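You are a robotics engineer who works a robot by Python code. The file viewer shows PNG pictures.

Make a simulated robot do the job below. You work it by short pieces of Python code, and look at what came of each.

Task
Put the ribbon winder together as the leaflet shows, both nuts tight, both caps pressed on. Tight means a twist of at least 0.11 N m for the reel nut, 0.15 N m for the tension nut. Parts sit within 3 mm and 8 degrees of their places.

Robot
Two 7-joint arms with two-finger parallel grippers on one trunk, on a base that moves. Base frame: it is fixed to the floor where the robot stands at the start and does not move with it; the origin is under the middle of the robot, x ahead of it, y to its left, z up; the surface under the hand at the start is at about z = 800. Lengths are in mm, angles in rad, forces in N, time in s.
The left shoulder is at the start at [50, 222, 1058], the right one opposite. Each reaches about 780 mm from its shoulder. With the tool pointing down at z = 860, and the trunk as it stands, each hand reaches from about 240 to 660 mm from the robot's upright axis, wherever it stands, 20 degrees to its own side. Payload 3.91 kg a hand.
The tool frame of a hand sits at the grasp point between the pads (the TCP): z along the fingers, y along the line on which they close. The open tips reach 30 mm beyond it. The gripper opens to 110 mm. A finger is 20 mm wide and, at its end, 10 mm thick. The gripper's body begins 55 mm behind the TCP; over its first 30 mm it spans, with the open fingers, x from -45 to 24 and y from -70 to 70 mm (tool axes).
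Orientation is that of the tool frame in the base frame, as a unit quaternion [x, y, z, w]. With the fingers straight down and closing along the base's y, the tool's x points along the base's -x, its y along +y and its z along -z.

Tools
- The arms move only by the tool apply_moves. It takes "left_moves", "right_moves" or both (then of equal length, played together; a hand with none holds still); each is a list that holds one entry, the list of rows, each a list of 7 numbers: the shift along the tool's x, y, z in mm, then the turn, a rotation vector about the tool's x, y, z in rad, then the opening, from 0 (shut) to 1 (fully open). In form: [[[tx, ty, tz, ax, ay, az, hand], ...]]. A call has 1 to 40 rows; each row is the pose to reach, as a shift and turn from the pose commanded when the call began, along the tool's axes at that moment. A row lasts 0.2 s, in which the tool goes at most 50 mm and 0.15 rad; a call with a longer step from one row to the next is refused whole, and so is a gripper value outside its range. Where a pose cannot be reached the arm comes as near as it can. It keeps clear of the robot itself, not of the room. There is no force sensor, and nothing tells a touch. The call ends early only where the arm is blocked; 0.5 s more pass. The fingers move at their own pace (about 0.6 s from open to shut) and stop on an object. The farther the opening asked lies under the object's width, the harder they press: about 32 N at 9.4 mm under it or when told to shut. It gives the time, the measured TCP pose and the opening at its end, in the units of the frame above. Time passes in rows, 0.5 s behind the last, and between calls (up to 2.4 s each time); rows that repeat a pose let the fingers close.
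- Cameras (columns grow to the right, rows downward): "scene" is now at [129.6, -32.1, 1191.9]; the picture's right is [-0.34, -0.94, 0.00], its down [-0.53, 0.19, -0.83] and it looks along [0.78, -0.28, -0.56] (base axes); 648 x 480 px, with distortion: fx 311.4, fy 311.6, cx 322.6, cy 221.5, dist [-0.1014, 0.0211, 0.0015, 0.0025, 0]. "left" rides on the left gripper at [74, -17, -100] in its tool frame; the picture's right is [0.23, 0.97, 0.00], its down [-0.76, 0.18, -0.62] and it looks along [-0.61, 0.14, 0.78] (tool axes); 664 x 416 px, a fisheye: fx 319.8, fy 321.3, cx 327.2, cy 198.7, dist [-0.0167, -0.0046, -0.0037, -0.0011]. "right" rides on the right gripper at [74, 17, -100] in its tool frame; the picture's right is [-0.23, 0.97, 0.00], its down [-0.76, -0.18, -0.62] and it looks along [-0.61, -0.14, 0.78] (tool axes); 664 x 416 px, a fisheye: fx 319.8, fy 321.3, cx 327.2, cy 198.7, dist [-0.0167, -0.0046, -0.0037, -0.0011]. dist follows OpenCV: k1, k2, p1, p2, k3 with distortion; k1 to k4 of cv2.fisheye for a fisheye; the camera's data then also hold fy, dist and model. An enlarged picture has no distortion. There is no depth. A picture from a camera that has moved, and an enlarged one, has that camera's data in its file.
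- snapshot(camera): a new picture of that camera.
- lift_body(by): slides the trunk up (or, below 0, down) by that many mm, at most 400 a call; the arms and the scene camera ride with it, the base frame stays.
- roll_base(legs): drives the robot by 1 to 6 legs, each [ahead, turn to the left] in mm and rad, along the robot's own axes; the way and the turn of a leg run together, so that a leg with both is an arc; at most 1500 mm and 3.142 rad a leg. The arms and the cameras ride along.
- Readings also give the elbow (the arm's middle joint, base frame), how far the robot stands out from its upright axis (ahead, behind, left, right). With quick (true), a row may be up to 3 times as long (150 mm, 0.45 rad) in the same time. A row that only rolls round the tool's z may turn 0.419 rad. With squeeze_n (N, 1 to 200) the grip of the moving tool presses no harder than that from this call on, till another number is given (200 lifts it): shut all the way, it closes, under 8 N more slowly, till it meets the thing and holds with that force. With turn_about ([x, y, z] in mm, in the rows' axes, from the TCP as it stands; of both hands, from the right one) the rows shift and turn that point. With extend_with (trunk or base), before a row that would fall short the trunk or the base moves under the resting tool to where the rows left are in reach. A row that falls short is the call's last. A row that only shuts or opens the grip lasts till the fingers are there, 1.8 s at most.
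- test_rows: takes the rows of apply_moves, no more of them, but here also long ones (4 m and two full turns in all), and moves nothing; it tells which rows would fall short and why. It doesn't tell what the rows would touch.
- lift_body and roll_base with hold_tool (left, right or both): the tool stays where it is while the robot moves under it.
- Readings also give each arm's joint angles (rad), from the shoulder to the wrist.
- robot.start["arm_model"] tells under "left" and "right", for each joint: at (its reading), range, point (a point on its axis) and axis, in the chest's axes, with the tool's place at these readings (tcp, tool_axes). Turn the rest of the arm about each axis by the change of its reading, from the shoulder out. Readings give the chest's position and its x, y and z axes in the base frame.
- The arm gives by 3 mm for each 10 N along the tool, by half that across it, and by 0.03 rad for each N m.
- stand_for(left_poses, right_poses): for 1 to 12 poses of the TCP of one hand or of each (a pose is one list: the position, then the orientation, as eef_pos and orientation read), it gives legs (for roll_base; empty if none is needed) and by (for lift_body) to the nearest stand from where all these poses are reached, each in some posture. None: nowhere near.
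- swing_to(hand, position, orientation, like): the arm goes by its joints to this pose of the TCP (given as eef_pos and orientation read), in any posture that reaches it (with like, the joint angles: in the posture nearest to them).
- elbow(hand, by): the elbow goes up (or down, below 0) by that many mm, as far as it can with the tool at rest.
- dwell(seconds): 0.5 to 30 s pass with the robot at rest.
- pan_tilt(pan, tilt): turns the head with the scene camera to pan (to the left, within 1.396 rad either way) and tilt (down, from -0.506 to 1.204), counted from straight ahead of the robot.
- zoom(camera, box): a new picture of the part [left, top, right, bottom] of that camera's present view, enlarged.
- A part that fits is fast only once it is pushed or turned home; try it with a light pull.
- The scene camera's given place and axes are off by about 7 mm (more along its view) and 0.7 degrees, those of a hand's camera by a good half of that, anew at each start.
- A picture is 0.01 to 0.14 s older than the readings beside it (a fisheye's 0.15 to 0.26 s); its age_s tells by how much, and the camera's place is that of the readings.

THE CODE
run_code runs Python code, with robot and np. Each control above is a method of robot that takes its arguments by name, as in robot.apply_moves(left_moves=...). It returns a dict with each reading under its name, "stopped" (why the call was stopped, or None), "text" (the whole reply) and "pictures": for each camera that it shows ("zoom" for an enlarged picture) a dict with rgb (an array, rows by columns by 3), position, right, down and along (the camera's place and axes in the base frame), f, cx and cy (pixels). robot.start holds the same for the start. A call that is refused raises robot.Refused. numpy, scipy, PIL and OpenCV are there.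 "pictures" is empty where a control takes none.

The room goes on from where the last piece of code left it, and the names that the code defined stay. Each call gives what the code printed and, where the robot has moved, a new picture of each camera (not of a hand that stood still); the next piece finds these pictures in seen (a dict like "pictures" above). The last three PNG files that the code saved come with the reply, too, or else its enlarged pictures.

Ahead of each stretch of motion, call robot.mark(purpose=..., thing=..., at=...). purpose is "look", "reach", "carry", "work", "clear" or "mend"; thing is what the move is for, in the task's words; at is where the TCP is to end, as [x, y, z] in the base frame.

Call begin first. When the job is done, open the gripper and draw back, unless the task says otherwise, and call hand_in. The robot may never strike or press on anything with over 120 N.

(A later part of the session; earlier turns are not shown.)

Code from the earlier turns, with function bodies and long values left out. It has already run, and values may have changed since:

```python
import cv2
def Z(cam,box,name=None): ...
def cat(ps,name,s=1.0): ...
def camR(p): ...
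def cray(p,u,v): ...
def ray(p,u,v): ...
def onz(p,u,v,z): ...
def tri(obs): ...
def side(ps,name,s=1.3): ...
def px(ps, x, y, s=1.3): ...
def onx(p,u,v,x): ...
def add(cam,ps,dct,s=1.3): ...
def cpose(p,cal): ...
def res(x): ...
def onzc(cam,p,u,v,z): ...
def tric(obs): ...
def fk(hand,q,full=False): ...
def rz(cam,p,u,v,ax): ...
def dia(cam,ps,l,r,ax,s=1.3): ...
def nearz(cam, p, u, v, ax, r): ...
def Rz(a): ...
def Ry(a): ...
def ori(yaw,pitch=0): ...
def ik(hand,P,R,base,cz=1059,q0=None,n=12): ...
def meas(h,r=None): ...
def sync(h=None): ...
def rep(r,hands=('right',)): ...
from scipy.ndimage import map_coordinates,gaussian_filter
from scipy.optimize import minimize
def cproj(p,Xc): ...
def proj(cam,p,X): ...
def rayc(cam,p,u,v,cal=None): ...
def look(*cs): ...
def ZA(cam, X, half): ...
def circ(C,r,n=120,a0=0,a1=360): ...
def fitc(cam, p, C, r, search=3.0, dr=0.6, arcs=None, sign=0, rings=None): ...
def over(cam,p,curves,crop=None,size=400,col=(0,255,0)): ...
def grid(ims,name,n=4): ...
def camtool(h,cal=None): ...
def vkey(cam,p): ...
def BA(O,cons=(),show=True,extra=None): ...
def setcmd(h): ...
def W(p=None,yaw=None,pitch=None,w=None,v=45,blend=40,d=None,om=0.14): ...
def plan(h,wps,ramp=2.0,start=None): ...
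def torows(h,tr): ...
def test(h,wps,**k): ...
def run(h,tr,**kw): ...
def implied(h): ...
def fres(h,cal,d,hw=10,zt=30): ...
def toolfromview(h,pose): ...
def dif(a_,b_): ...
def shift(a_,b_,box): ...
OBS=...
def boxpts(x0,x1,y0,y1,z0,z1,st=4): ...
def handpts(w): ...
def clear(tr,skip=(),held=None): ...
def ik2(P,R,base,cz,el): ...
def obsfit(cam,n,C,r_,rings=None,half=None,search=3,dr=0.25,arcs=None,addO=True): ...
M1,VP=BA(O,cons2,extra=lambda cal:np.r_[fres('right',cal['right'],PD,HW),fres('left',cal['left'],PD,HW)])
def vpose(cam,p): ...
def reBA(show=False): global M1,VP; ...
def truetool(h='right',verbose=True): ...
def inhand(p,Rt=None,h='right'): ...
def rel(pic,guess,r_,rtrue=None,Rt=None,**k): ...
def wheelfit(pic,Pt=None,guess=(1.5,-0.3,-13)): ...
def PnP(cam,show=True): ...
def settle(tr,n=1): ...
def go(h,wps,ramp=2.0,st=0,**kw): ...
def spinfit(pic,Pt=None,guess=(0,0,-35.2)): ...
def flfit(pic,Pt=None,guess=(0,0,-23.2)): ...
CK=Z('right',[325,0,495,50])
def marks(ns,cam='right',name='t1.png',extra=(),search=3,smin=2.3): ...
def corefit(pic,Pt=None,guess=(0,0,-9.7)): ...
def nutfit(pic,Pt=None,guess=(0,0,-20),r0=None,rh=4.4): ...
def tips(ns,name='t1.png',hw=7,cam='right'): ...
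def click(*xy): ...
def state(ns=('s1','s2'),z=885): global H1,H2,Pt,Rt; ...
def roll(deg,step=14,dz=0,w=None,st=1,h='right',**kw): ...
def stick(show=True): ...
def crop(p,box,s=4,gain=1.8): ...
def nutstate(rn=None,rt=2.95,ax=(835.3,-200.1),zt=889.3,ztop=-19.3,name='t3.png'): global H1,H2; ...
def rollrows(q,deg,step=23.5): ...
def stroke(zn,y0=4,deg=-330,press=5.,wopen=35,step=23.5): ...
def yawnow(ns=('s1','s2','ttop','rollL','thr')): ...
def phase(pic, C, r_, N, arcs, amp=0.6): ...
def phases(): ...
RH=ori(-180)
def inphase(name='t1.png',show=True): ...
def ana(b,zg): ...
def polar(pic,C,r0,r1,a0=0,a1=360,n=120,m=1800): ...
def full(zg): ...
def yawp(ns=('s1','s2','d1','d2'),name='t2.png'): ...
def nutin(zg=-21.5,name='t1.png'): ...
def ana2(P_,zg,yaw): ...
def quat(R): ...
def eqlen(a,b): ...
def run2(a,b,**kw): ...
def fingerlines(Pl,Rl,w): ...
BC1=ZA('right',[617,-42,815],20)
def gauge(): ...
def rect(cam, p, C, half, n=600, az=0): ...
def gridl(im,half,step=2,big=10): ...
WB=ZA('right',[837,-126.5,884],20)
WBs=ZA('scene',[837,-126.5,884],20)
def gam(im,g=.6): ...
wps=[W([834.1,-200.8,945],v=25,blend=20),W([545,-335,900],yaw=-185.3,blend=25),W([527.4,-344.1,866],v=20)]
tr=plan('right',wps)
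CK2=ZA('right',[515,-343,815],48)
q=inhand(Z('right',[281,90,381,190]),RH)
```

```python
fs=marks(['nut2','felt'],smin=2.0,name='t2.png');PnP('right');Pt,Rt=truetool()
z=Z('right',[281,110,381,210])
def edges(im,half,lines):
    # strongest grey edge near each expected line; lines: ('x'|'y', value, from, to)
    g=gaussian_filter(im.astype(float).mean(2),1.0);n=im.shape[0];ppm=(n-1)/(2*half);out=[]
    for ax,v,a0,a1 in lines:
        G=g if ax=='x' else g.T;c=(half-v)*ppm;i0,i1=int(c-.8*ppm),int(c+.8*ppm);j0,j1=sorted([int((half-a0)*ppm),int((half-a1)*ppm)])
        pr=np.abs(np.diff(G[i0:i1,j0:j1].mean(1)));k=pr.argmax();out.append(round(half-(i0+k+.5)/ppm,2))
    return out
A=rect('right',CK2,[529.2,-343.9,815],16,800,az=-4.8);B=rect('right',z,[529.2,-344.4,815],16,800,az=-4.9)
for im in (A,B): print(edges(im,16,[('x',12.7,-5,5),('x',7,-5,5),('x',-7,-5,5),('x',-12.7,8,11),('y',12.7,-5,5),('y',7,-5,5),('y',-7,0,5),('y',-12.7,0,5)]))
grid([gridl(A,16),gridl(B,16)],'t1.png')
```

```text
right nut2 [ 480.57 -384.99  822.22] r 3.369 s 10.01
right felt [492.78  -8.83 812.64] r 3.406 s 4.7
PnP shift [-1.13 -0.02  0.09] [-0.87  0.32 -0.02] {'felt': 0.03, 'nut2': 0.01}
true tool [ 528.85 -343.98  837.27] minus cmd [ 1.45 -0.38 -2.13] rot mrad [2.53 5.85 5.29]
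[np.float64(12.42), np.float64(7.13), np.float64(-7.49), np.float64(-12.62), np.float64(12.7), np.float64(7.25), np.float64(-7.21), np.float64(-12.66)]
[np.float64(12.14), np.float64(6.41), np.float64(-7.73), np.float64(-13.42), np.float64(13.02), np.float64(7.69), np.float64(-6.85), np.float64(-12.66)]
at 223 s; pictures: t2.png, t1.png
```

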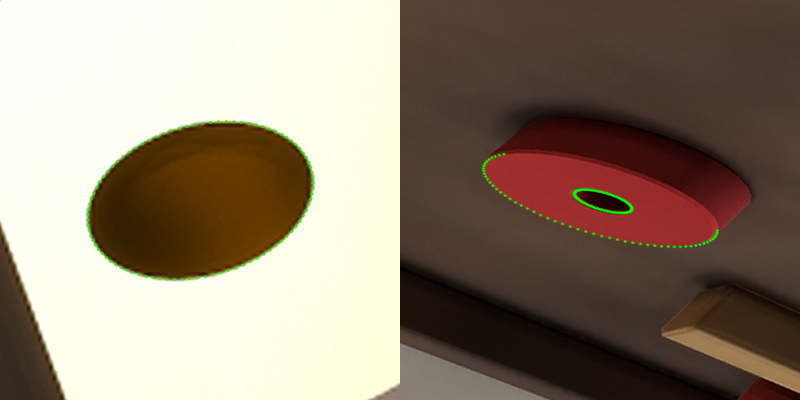

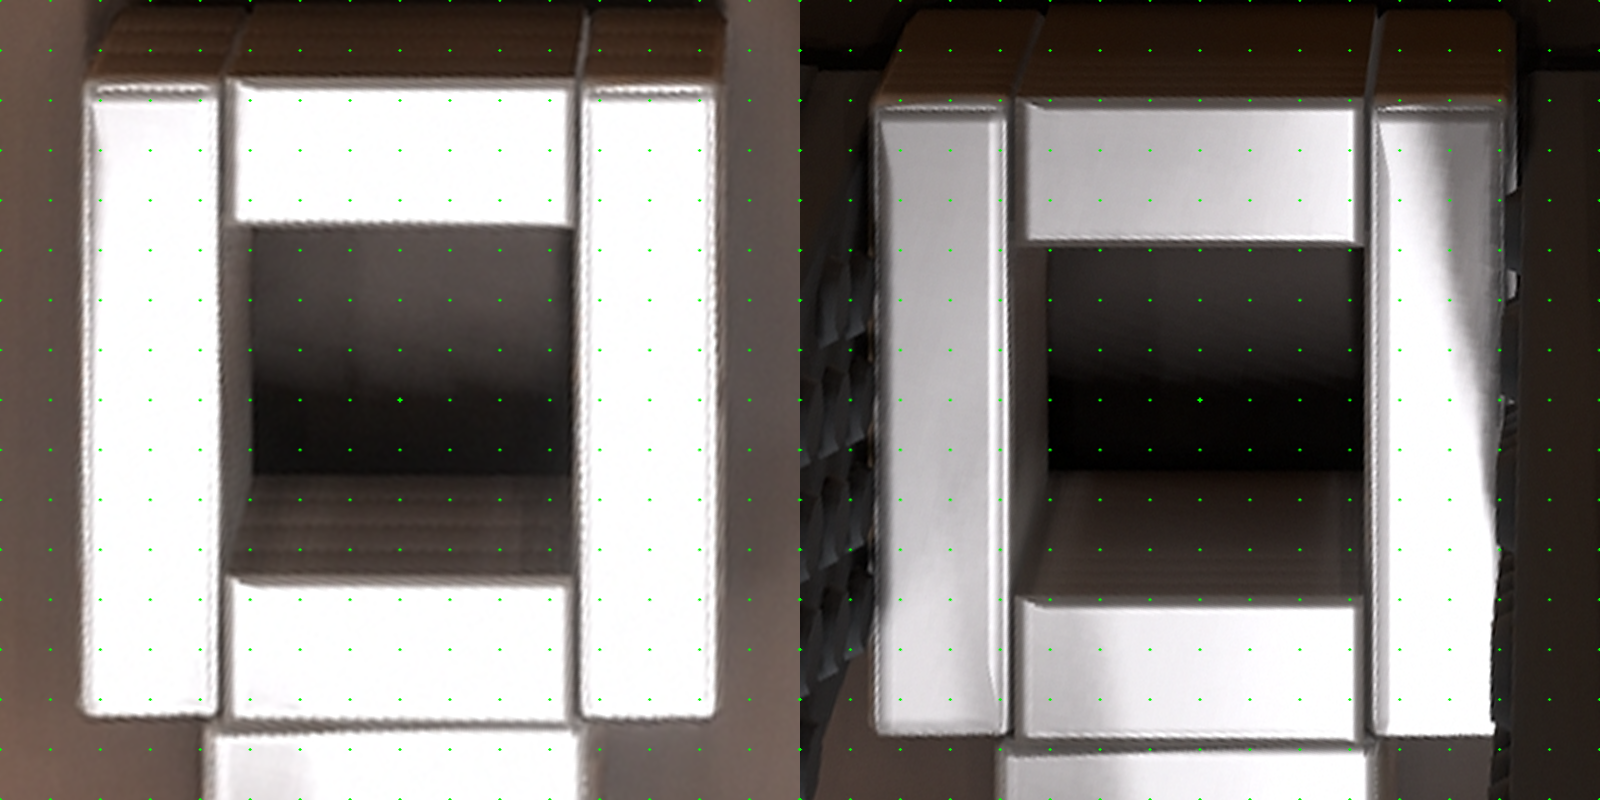

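```python
OBS.pop('cpin',None)
heldcr=np.vstack([boxpts(-13,13,-13,13,22,30.3),boxpts(-52,-13,-8,8,22,30.3)])
wps=[W(d=[0,0,45],v=25,blend=25),W([825,-133,945],yaw=-271.8,blend=20),W([835.6,-128.0,931],v=14,blend=3),W([835.6,-128.0,915.9],v=7)]
tr=plan('right',wps);clear(tr,skip=('p1','wheelS'),held=heldcr);test('right',wps)
robot.mark(purpose='carry',thing='crank, onto the square of the wheel',at=[837,-126.8,904.6])
go('right',wps,st=2)
look('scene','right');fs=marks(['s1','s2','rollL','thr'],smin=2.0,name='t2.png');PnP('right');Pt,Rt=truetool()
z=Z('right',[281,110,381,210]);zs=ZA('scene',[837,-120,890],35)
grid([gam(gridl(rect('right',z,[837.1,-126.5,882.5],16,800,az=-91.4),16)),cv2.resize(zs['rgb'],(1080,800))],'t1.png')
```

```text
clearance [('wheelU', 11.1), ('hA', 23.8), ('nut2', 24.6), ('pinA', 28.8), ('hB', 32.7)]
18 rows
every row is in reach
t=226.7 right pos [ 836.  -126.3  917.2] err [0.4 1.7 1.3] rot err(mrad) [ 5.66 -0.09  5.96] w 24.8 q [ 0.48  1.32 -0.33  0.7  -1.83  1.5   2.05] elbow [ 567.6 -234.6 1129.4] chest z 1192.2
s1 out of view
s2 out of view
right rollL [693.26 -29.05 836.27] r 4.387 s 7.6
thr out of view
PnP shift [-0.95 -0.86 -0.12] [-0.37  0.33  0.59] {'rollL': 0.01}
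true tool [ 836.93 -126.    915.29] minus cmd [ 1.33  2.   -0.61] rot mrad [ 6.72 -0.75  8.37]
at 227 s; pictures: scene, right, t2.png, t1.png
```

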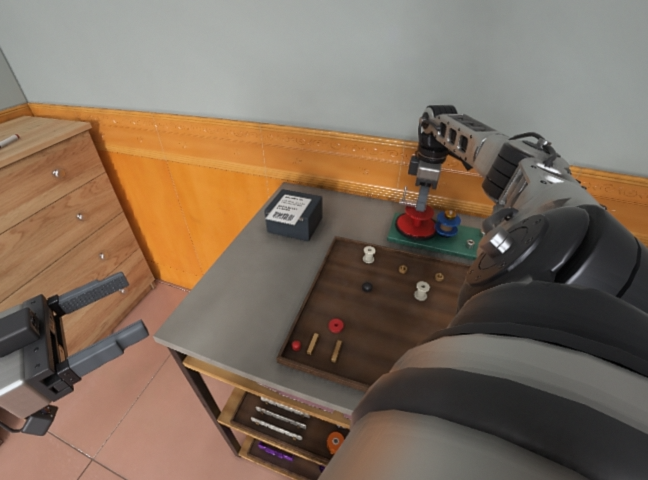

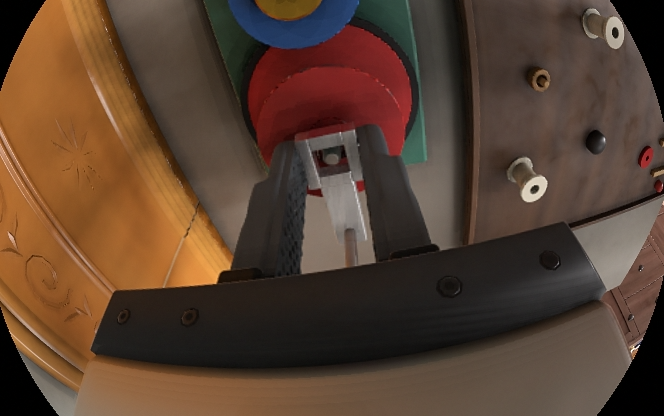

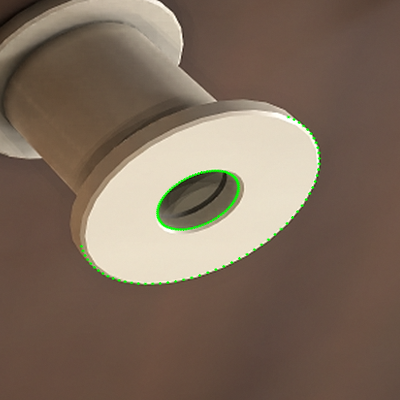

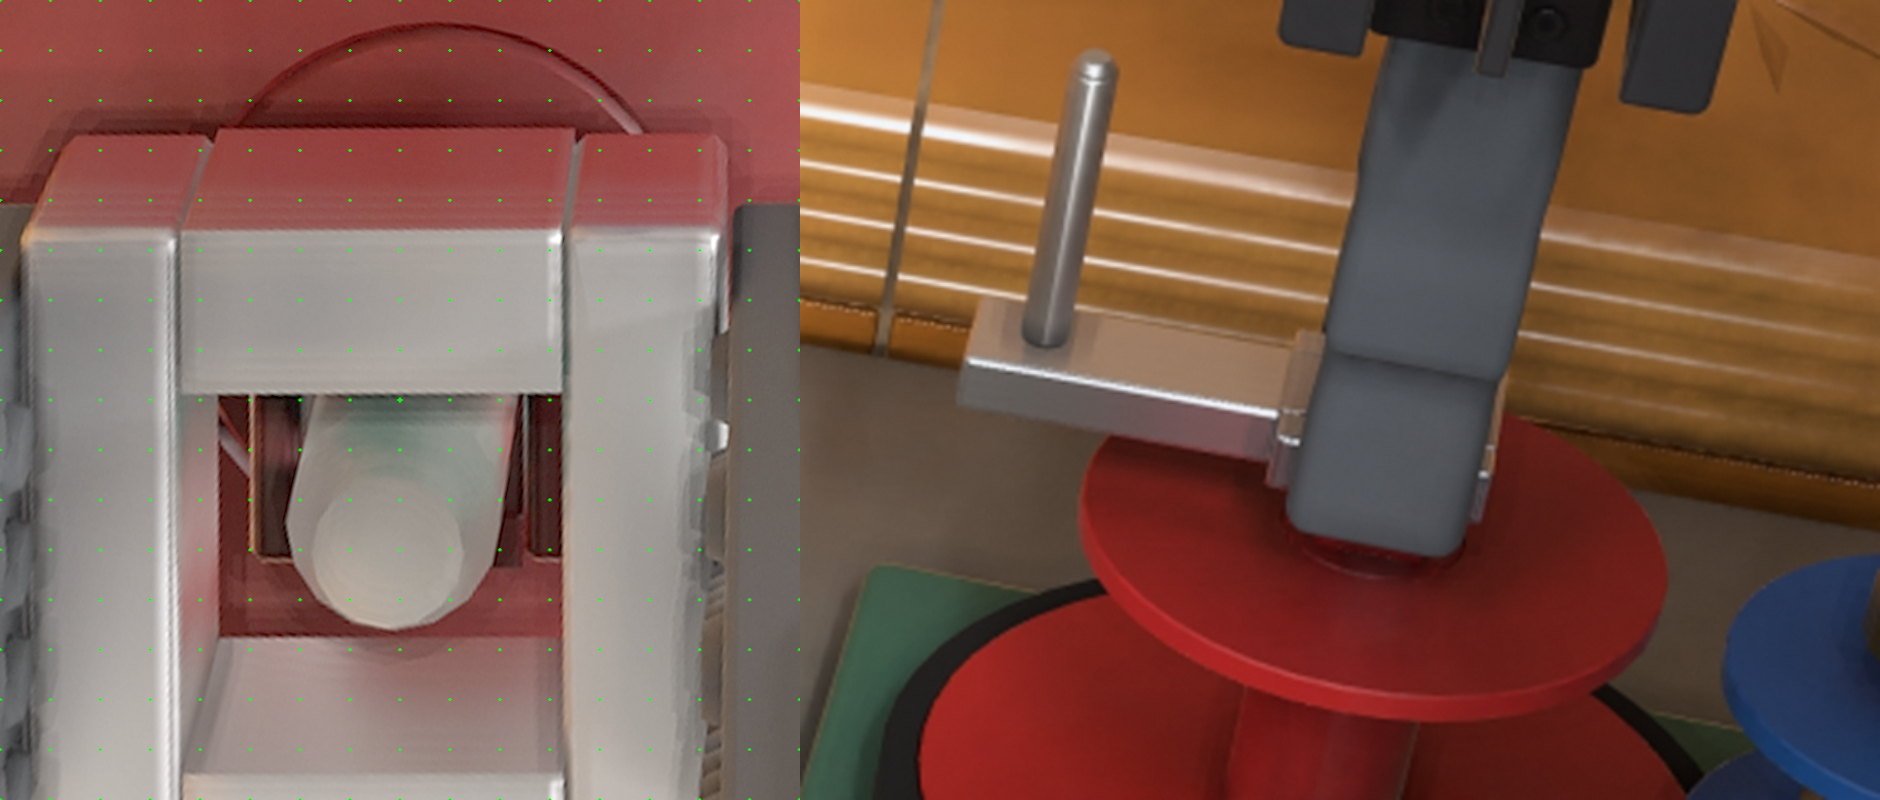

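```python
fs=marks(['rollR','felt'],smin=2.0,name='t2.png')
ft=obsfit('right','p1t',M1['p1t']+[-.7,0,0],2.75,search=1.5,dr=.3);PnP('right');Pt,Rt=truetool()
gw=fitc('right',ZA('right',[837,-126.5,874.3],45),[837,-126.5,874.3],36,search=1.5,dr=.5,arcs=[(-75,75)]);print(gw['C'],gw['r'])
grid([gam(gridl(rect('right',z,[837.1,-126.5,882.5],16,800,az=-91.4),16)),cv2.resize(ft['im'],(800,800))],'t1.png')
print(Pt+Rt@[-0.33,0,30.3],vpose('right',z)[0])
```

```text
right rollR [ 619.3  -157.06  836.39] r 4.355 s 6.7
right felt [493.03  -9.83 812.64] r 3.408 s 5.12
right p1t [ 836.35 -126.45  892.7 ] r 2.77 s 3.37
PnP shift [-0.11 -1.04  0.36] [-1.71  2.64  0.53] {'felt': 0.23, 'rollL': 0.13, 'rollR': 0.26, 'p1t': 0.04}
true tool [ 837.56 -126.31  915.64] minus cmd [ 1.96  1.69 -0.26] rot mrad [5.38 1.57 8.3 ]
[ 837.02 -127.03  874.3 ] 35.797560701051786
[ 837.52 -125.82  885.35] [ 821.41 -196.85 1010.07]
at 227 s; pictures: t2.png, t1.png
```

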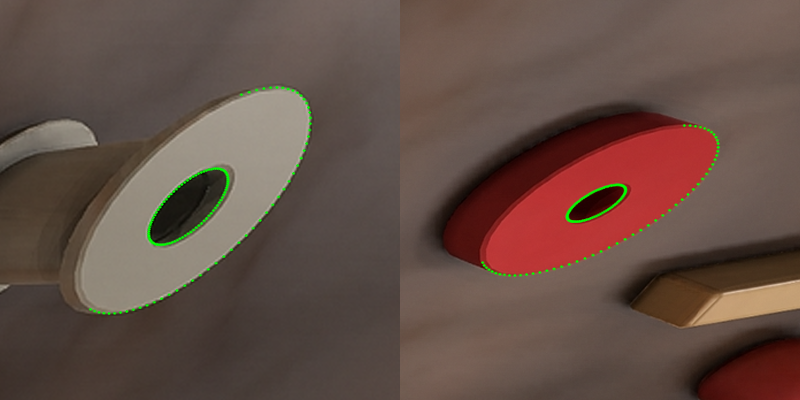

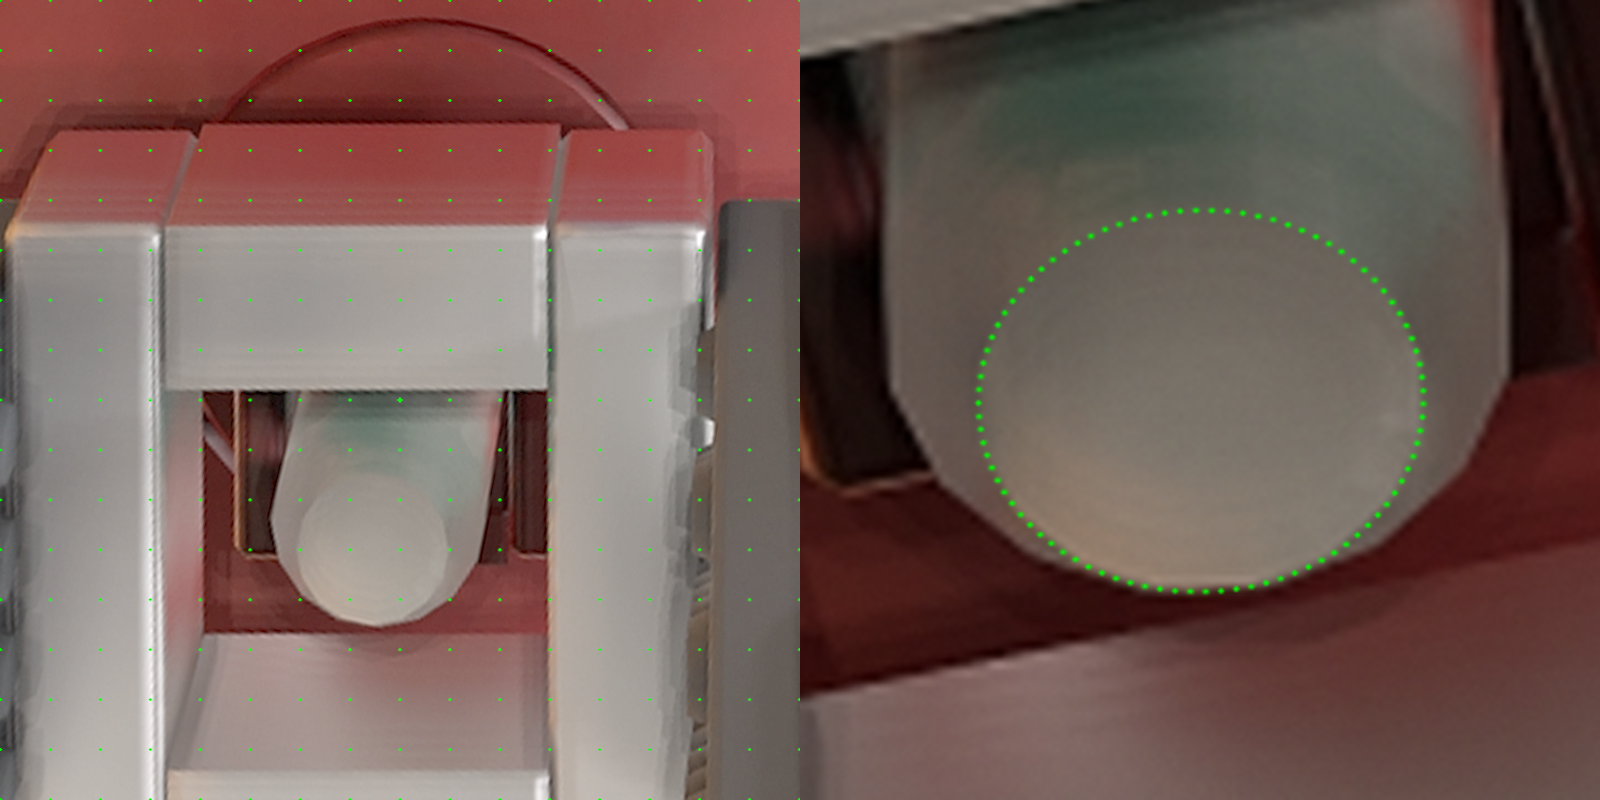

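```python
go('right',[W(d=[-0.42,-0.7,-0.8],v=1.2,blend=0),W(d=[0,0,-4.6],v=1.8)],ramp=0,st=2)
def crankview():
    look('scene','right');fs=marks(['rollR','felt','rollL'],smin=2.0,name='t2.png')
    ft=obsfit('right','p1t',M1['p1t'],2.75,search=1.5,dr=.3);PnP('right');Pt,Rt=truetool()
    z=Z('right',[281,110,381,210]);zs=ZA('scene',[837,-120,890],35);print('hole bottom',Pt+Rt@[-0.33,0,30.3])
    grid([gam(gridl(rect('right',z,[837.1,-126.5,882.5],16,800,az=-91.4),16)),cv2.resize(zs['rgb'],(1080,800))],'t1.png')
crankview()
```

```text
t=228.0 right pos [ 835.  -127.9  913.9] err [-0.18  0.8   3.4 ] rot err(mrad) [ 4.18 -4.31  5.96] w 24.8 q [ 0.46  1.32 -0.33  0.7  -1.82  1.49  2.05] elbow [ 571.1 -237.5 1130.4] chest z 1192.7
right rollR [ 619.   -155.92  836.39] r 4.389 s 7.14
right felt [492.69  -8.01 812.64] r 3.426 s 5.35
right rollL [692.73 -28.55 836.27] r 4.41 s 7.31
right p1t [ 837.55 -125.15  892.7 ] r 2.799 s 3.38
PnP shift [-0.15 -0.99 -0.56] [-0.55  2.2   0.93] {'felt': 0.22, 'rollL': 0.11, 'rollR': 0.22, 'p1t': 0.03}
true tool [ 836.66 -126.81  913.22] minus cmd [1.48 1.89 2.72] rot mrad [ 4.87 -0.92  8.31]
hole bottom [ 836.69 -126.34  882.92]
at 228 s; pictures: scene, left, t2.png, t1.png
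```

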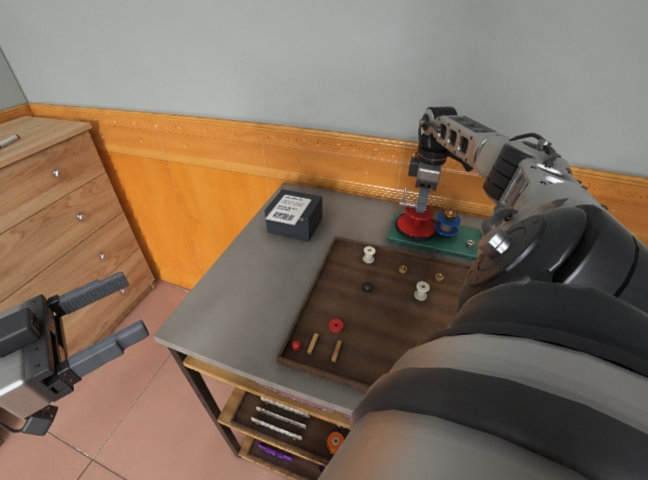

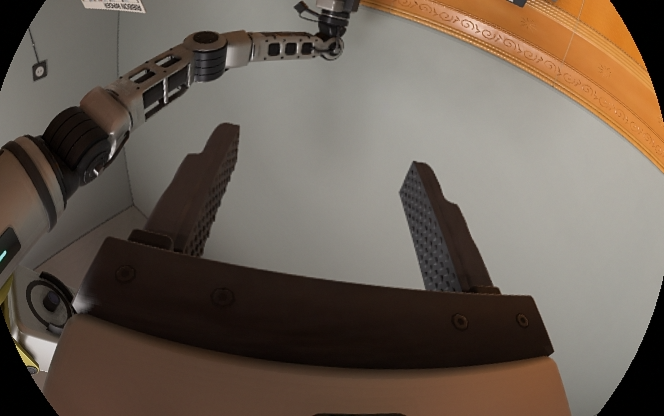

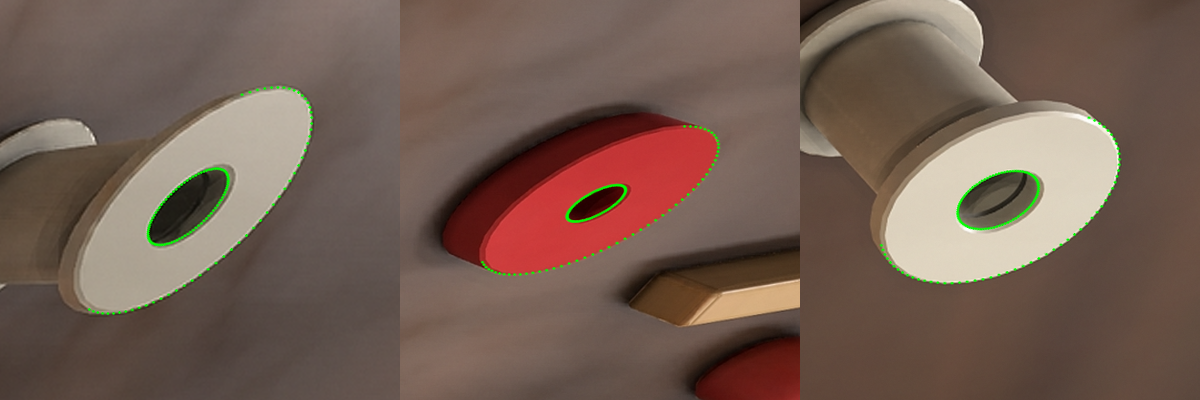

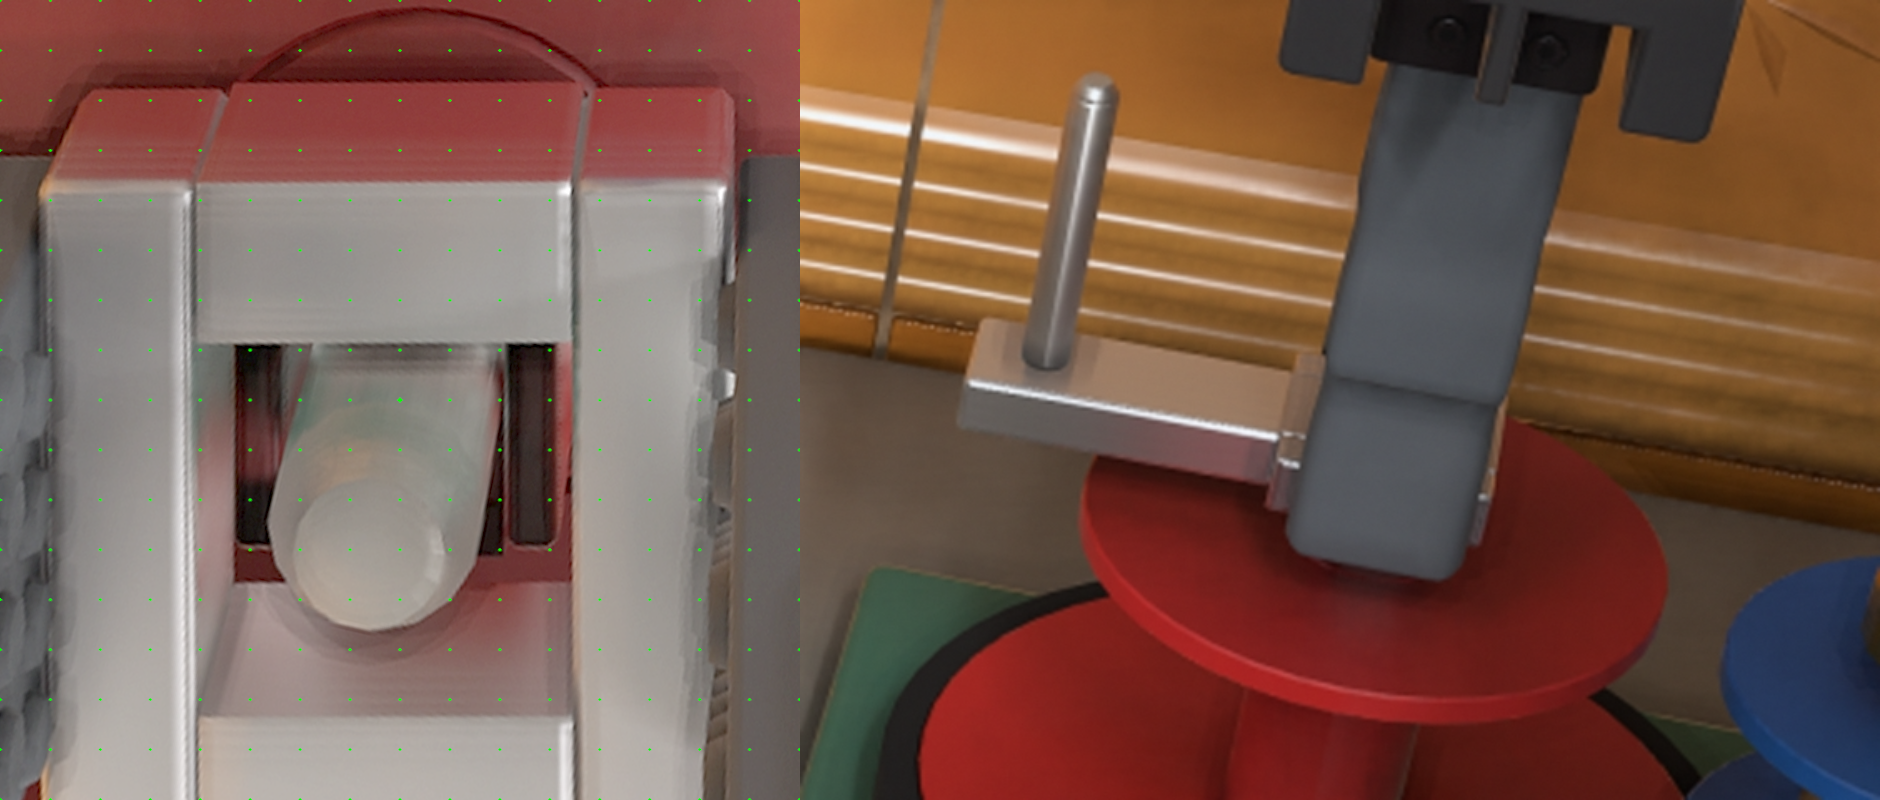

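```python
go('right',[W(d=[0.1,-0.2,1.8],v=2,blend=0),W(d=[0.2,-0.7,0],v=.5,blend=0),W(d=[0,0,-2.5],v=1.3)],ramp=0,st=2)
crankview()
```

```text
t=229.7 right pos [ 835.5 -128.7  910.5] err [0.02 0.9  0.7 ] rot err(mrad) [ 2.83 -0.04  8.79] w 24.8 q [ 0.46  1.32 -0.33  0.7  -1.82  1.49  2.05] elbow [ 570.1 -236.  1127.2] chest z 1192.6
right rollR [ 618.43 -157.5   836.39] r 4.397 s 7.04
right felt [491.86  -9.59 812.64] r 3.43 s 4.88
right rollL [692.16 -29.89 836.27] r 4.409 s 7.67
right p1t [ 837.29 -126.35  892.7 ] r 2.798 s 3.22
PnP shift [ 0.04  0.34 -0.82] [-0.13  2.08 -0.22] {'felt': 0.21, 'rollL': 0.1, 'rollR': 0.23, 'p1t': 0.03}
true tool [ 836.98 -127.55  908.74] minus cmd [ 1.5   2.05 -1.06] rot mrad [4.1  2.43 8.65]
hole bottom [ 836.91 -127.1   878.44]
at 230 s; pictures: scene, right, t2.png, t1.png
```

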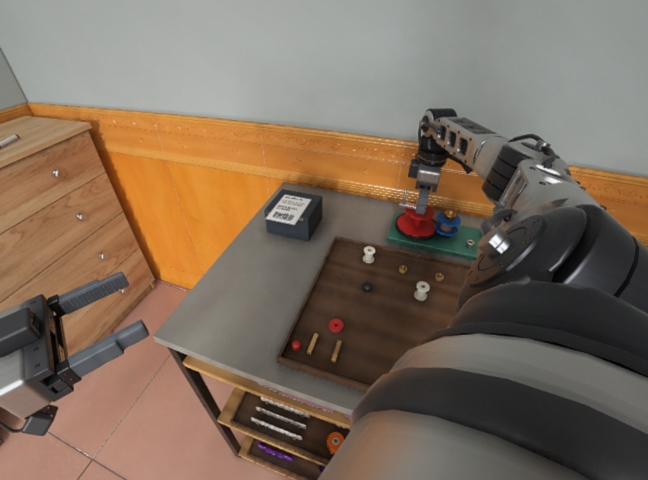

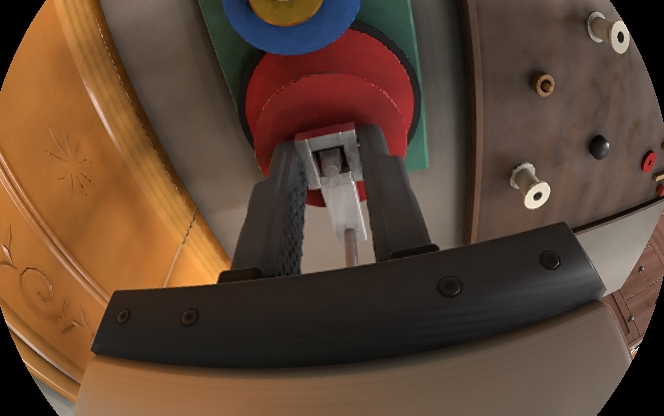

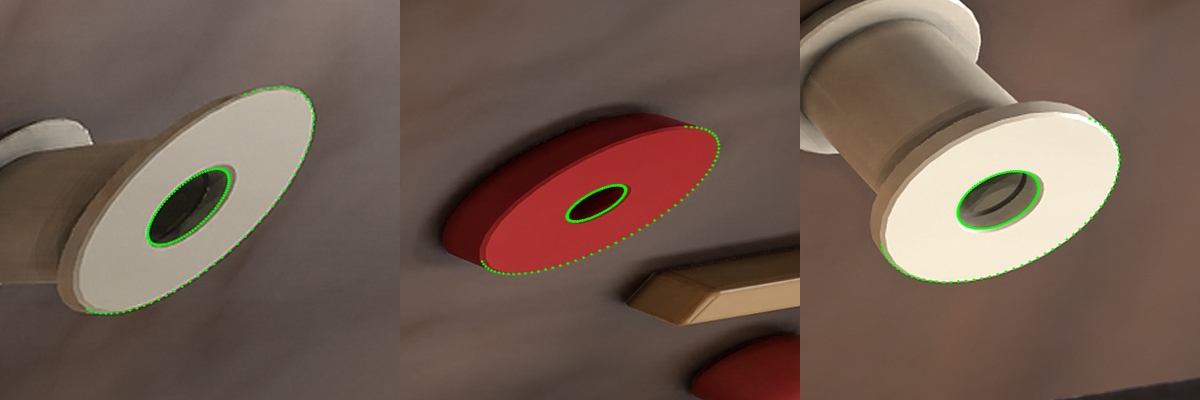

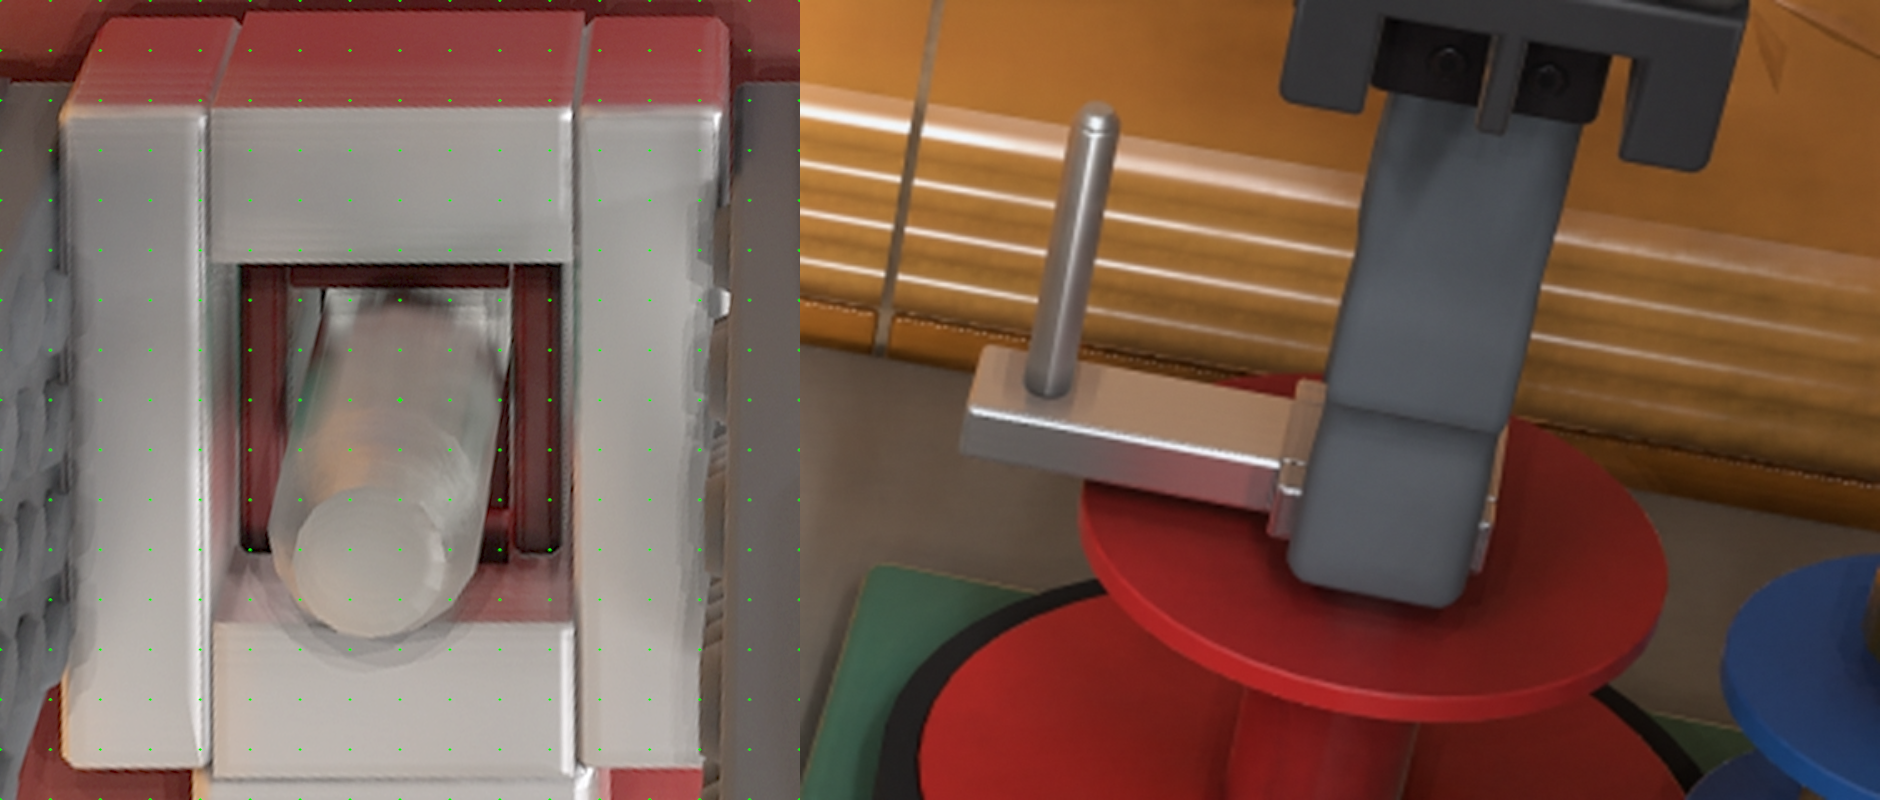

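```python
go('right',[W(d=[0,0.3,-4.7],v=3)],ramp=0,st=1)
robot.mark(purpose='clear',thing='crank',at=[836,-128,960])
go('right',[W(w=34)],ramp=0)
look('scene','right');fs=marks(['rollR','felt','rollL'],smin=2.0,name='t2.png')
ft=obsfit('right','p1t',M1['p1t'],2.75,search=1.5,dr=.3);PnP('right');Pt,Rt=truetool()
z=Z('right',[271,110,401,260]);zs=ZA('scene',[837,-110,890],40)
grid([gam(gridl(rect('right',z,[837.5,-110,882.3],36,800,az=-90),36,4)),cv2.resize(zs['rgb'],(1080,800))],'t1.png')
OBS['cpinN']=(838,-83.5,3,923);OBS['crankA']=(838,-95,10,883)
for yw,pi in((-270,0),(-180,0),(-200,0)):
    wps=[W(d=[0,0,60],v=25,blend=20),W([425,-280,915],yaw=yw,pitch=pi,blend=25),W([410,-288.4,880],v=20),W([410,-288.4,852],v=15)]
    test('right',wps)
```

```text
t=230.4 right pos [ 835.6 -128.   905.4] err [0.12 1.3  0.3 ] rot err(mrad) [ 5.61 -2.92  8.79] w 24.8 q [ 0.46  1.31 -0.33  0.69 -1.83  1.48  2.04] elbow [ 566.  -235.4 1126. ] chest z 1191.9
t=230.9 right pos [ 835.6 -127.9  905.4] err [0.12 1.4  0.3 ] rot err(mrad) [ 5.61 -2.92  8.79] w 34.0 q [ 0.46  1.31 -0.33  0.69 -1.83  1.48  2.04] elbow [ 566.  -235.4 1126. ] chest z 1191.8
right rollR [ 617.24 -156.46  836.39] r 4.41 s 7.17
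right felt [490.16  -7.93 812.64] r 3.444 s 4.94
right rollL [691.32 -28.64 836.27] r 4.419 s 7.55
right p1t [ 836.73 -125.55  892.7 ] r 2.813 s 3.12
PnP shift [ 0.56 -0.3  -0.96] [-0.65  0.97  0.72] {'felt': 0.19, 'rollL': 0.13, 'rollR': 0.2, 'p1t': 0.03}
true tool [ 836.93 -127.18  904.22] minus cmd [ 1.45  2.12 -0.88] rot mrad [4.09 1.36 9.81]
18 rows
right hand would fall short: row 13, 14, 15, 16, 17 (row 13: joint 4 at its end (1 is at the shoulder); short by 33.0 mm and 0.0 rad; another posture of the arm reaches the last pose; with extend_with the robot looks for a place from which the rows are in reach)
19 rows
right hand would fall short: row 14, 15, 16, 17, 18 (row 14: joint 4 at its end (1 is at the shoulder); short by 30.0 mm and 0.105 rad; another posture of the arm reaches the last pose; with extend_with the robot looks for a place from which the rows are in reach)
18 rows
right hand would fall short: row 13, 14, 15, 16, 17 (row 13: joint 4 at its end (1 is at the shoulder); short by 33.0 mm and 0.087 rad; another posture of the arm reaches the last pose; with extend_with the robot looks for a place from which the rows are in reach)
at 231 s; pictures: scene, right, t2.png, t1.png
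```

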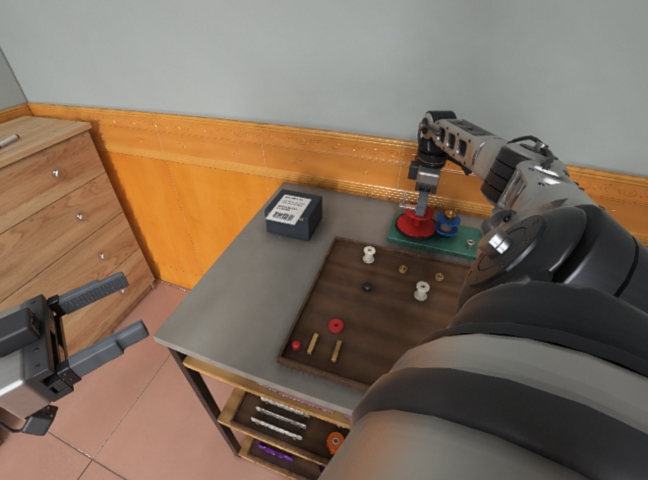

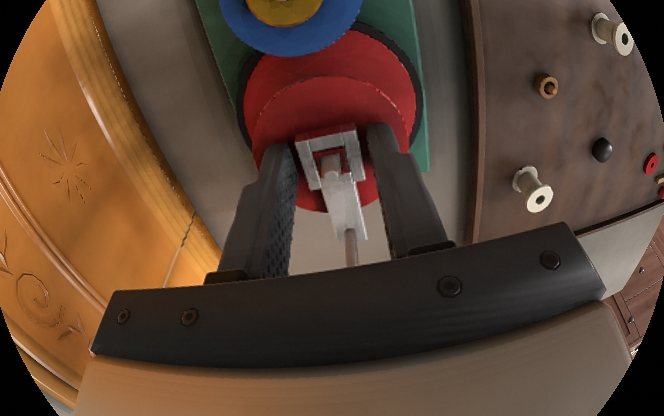

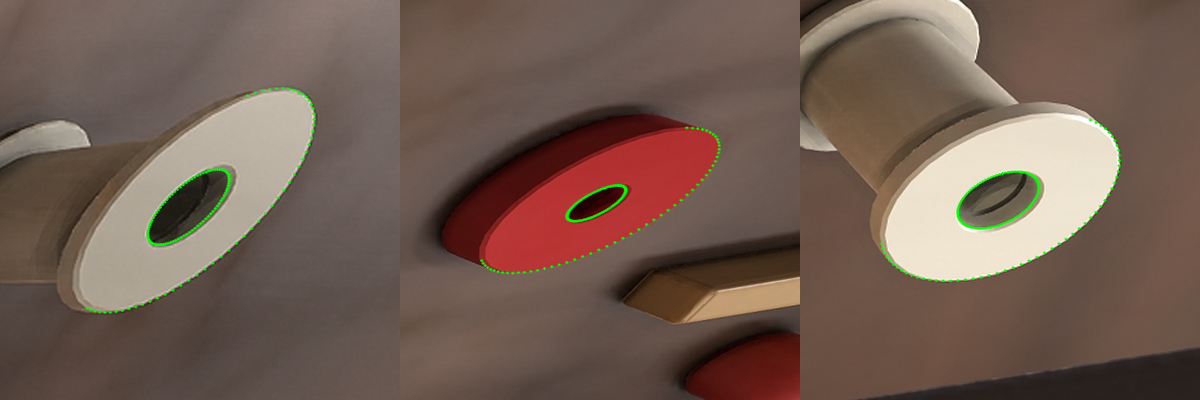

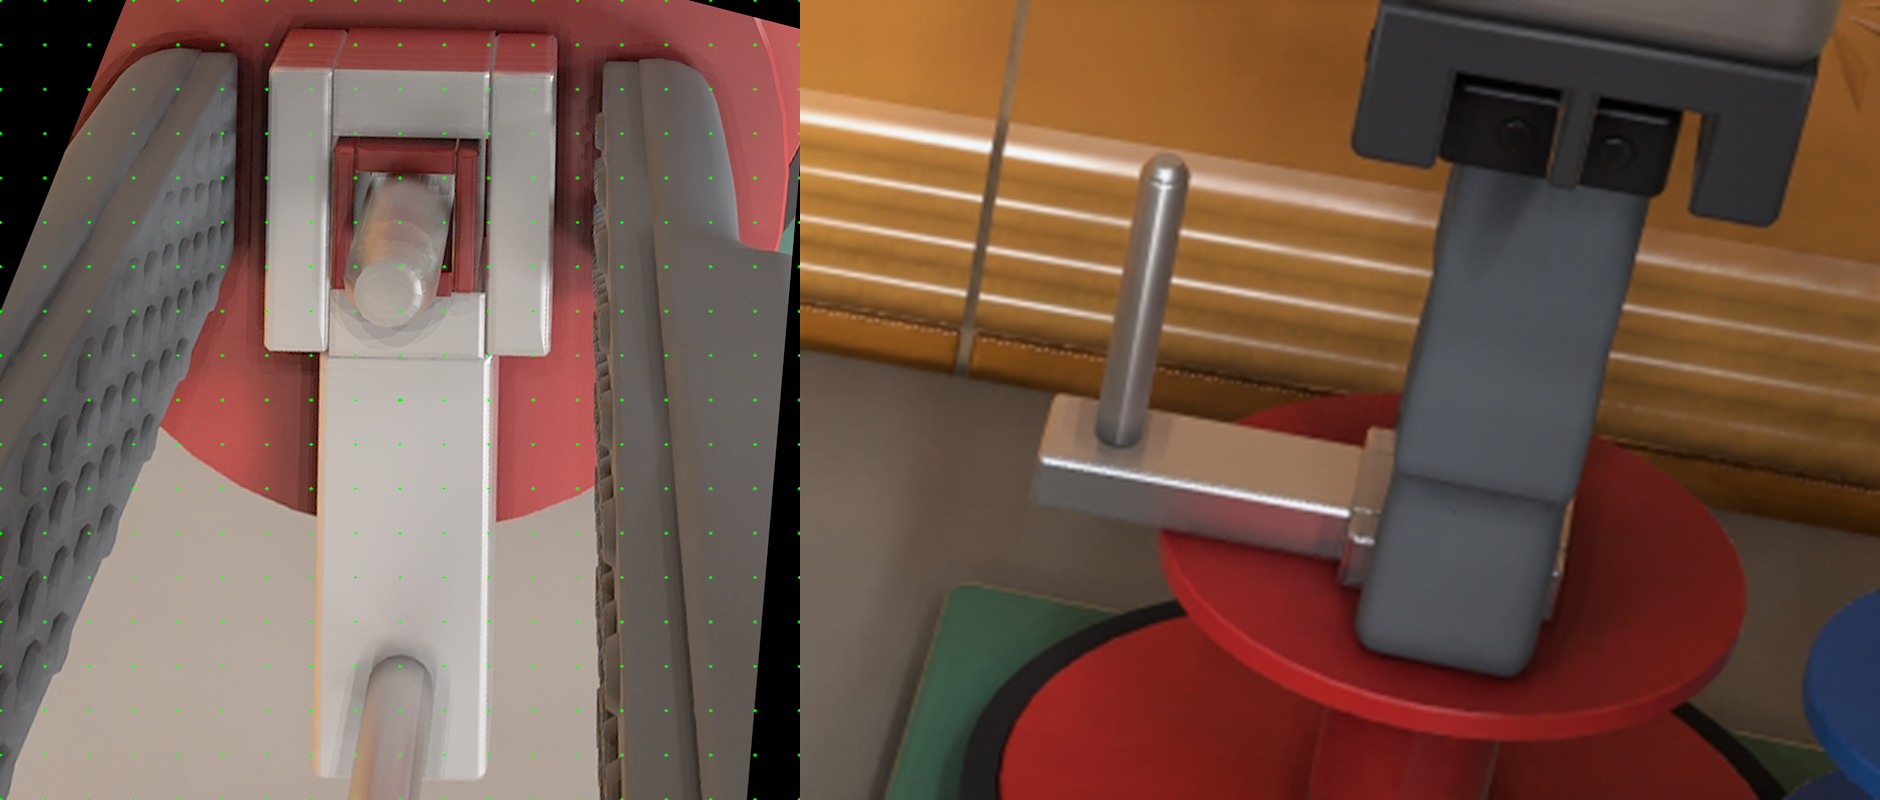

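```python
BC2=ZA('right',[617,-42,815],18);BC2s=ZA('scene',[617,-42,815],18)
def capmask(p):
    im=p['rgb'].astype(float);return im
ims=[]
for cam,p in(('right',BC1),('right',BC2),('scene',BC2s)):
    g=fitc(cam,p,[617,-42,807.3],9,search=6,dr=1.5,arcs=[(-75,75)]);print(cam,g['C'],g['r'],g['s']);C_=g['C'];r_=g['r']
    ims.append(over(cam,p,g['draw']+[circ(C_+[0,0,10],r_,40),circ(C_+[0,0,14],r_*.5,20)],size=600))
grid(ims,'t1.png')
```

```text
right [610.9  -46.17 807.3 ] 8.630945553926818 1.323627763599086
right [611.06 -45.82 807.3 ] 8.484662712847165 1.6157298581058748
scene [609.41 -45.68 807.3 ] 7.50000871091529 2.6571533375148615
at 231 s; pictures: t1.png
```

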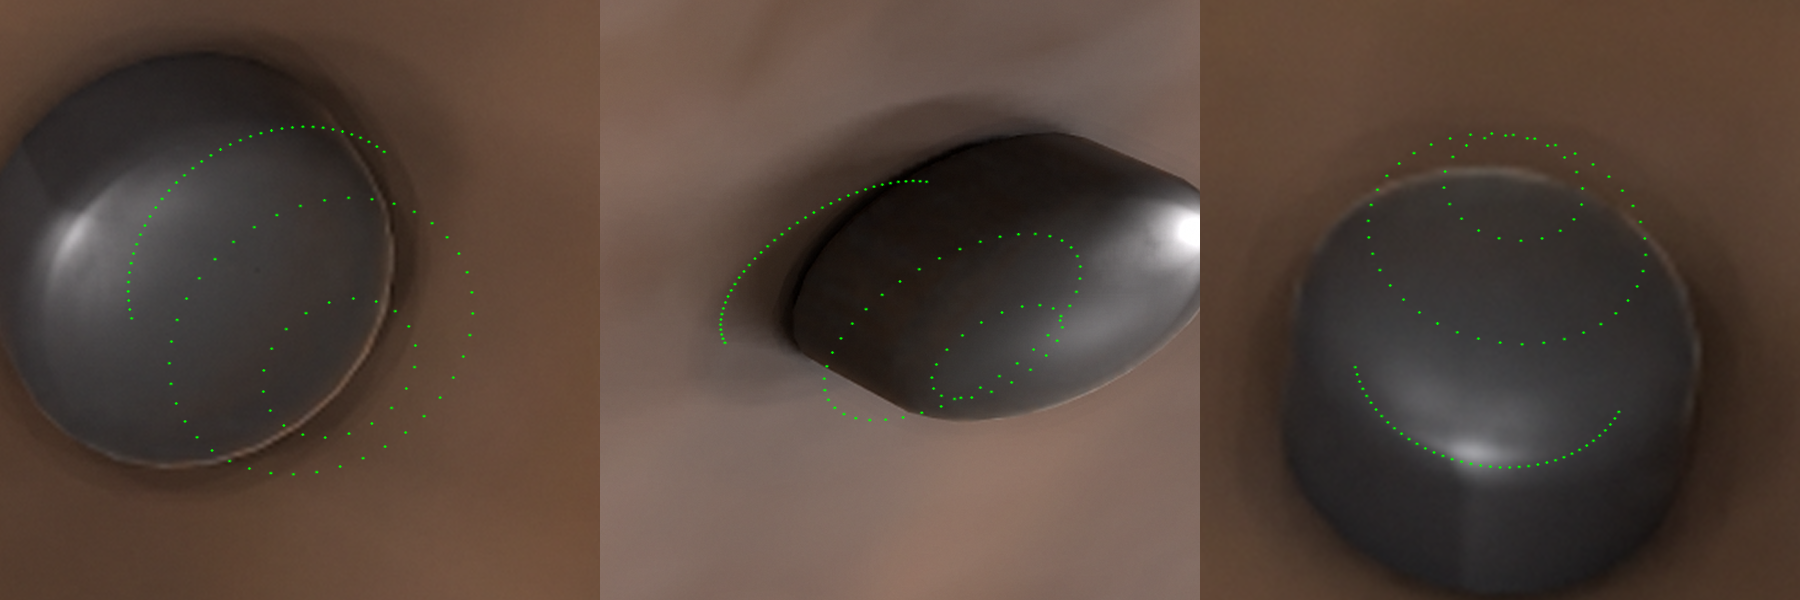

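```python
from scipy.spatial import ConvexHull
def cappts(C,r,h1,h2,R=np.eye(3),ex=2.):
    th=np.linspace(0,2*np.pi,90,endpoint=False);pr=[(r,0),(r,h1)]+[(r*np.cos(a)**(2/ex),h1+h2*np.sin(a)**(2/ex)) for a in np.linspace(0.1,1.5,12)]
    return np.vstack([np.stack([a*np.cos(th),a*np.sin(th),np.full(90,z)],1) for a,z in pr])@R.T+C
def hullpts(cam,p,P,n=160):
    uv=proj(cam,p,P);H=uv[ConvexHull(uv).vertices];H=np.vstack([H,H[:1]]);s=np.r_[0,np.cumsum(np.linalg.norm(np.diff(H,axis=0),axis=1))]
    t=np.linspace(0,s[-1],n,endpoint=False);q=np.stack([np.interp(t,s,H[:,k]) for k in(0,1)],1);tg=np.roll(q,-1,0)-np.roll(q,1,0);tg/=np.linalg.norm(tg,axis=1)[:,None]
    return q,np.stack([tg[:,1],-tg[:,0]],1)
def chroma(p,kind):
    im=p['rgb'].astype(np.float32)+4
    return np.log(im[...,0]/im[...,2]) if kind=='black' else np.log(im[...,0]/im[...,1])
def capfit(views,x0,free,kind,mk=None,sgs=(8,3,1.3),mask=None,name='t1.png'):
    x=np.array(x0,float);mk=mk or (lambda v:cappts(v[:3],*v[3:6]));sign=1 if kind=='black' else -1
    for sg in sgs:
        G=[]
        for cam,p in views:
            g=gaussian_filter(chroma(p,kind),sg);G.append((np.gradient(g,axis=1),np.gradient(g,axis=0)))
        def f(u):
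            v=x.copy();v[free]=u;P=mk(v);s=0
            for (cam,p),(gx,gy) in zip(views,G):
                q,nr=hullpts(cam,p,P);e=sign*(map_coordinates(gx,q.T[::-1],order=1)*nr[:,0]+map_coordinates(gy,q.T[::-1],order=1)*nr[:,1])
                if mask is not None: e=e*mask(q,nr)
                s+=np.mean(np.sign(e)*np.abs(e)**.7)
            return -s
        so=minimize(f,x[free],method='Nelder-Mead',options=dict(xatol=.01,fatol=1e-6,maxfev=900,initial_simplex=x[free]+np.vstack([np.zeros(len(free)),np.eye(len(free))*sg/5])));x[free]=so.x
    ims=[]
    for cam,p in views:
        q,_=hullpts(cam,p,mk(x));cen=(q.max(0)+q.min(0))/2;hw=(q.max(0)-q.min(0)).max()*.7;s=300/hw
        out=cv2.warpAffine(gam(p['rgb'],.7),np.array([[s,0,300-s*cen[0]],[0,s,300-s*cen[1]]]),(600,600),flags=cv2.INTER_CUBIC)
        for w_ in (q-cen)*s+300: cv2.circle(out,(int(w_[0]*16),int(w_[1]*16)),14,(0,255,0),-1,cv2.LINE_AA,4)
        ims.append(out)
    grid(ims,name);print('cap',x);return x
BC2=ZA('right',[604,-45,815],18);BC2s=ZA('scene',[604,-45,815],18)
xb=capfit([('right',BC1),('right',BC2),('scene',BC2s)],[603,-45,807,11,10,4],[0,1,3,4,5],'black')
RC2=ZA('right',[425,47,813],18);RC2s=ZA('scene',[425,47,813],25);side([RC2,RC2s],'t2.png')
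```

```text
cap [603.03 -45.9  807.    10.29  11.26   0.35]
at 231 s; pictures: t1.png, t2.png
```

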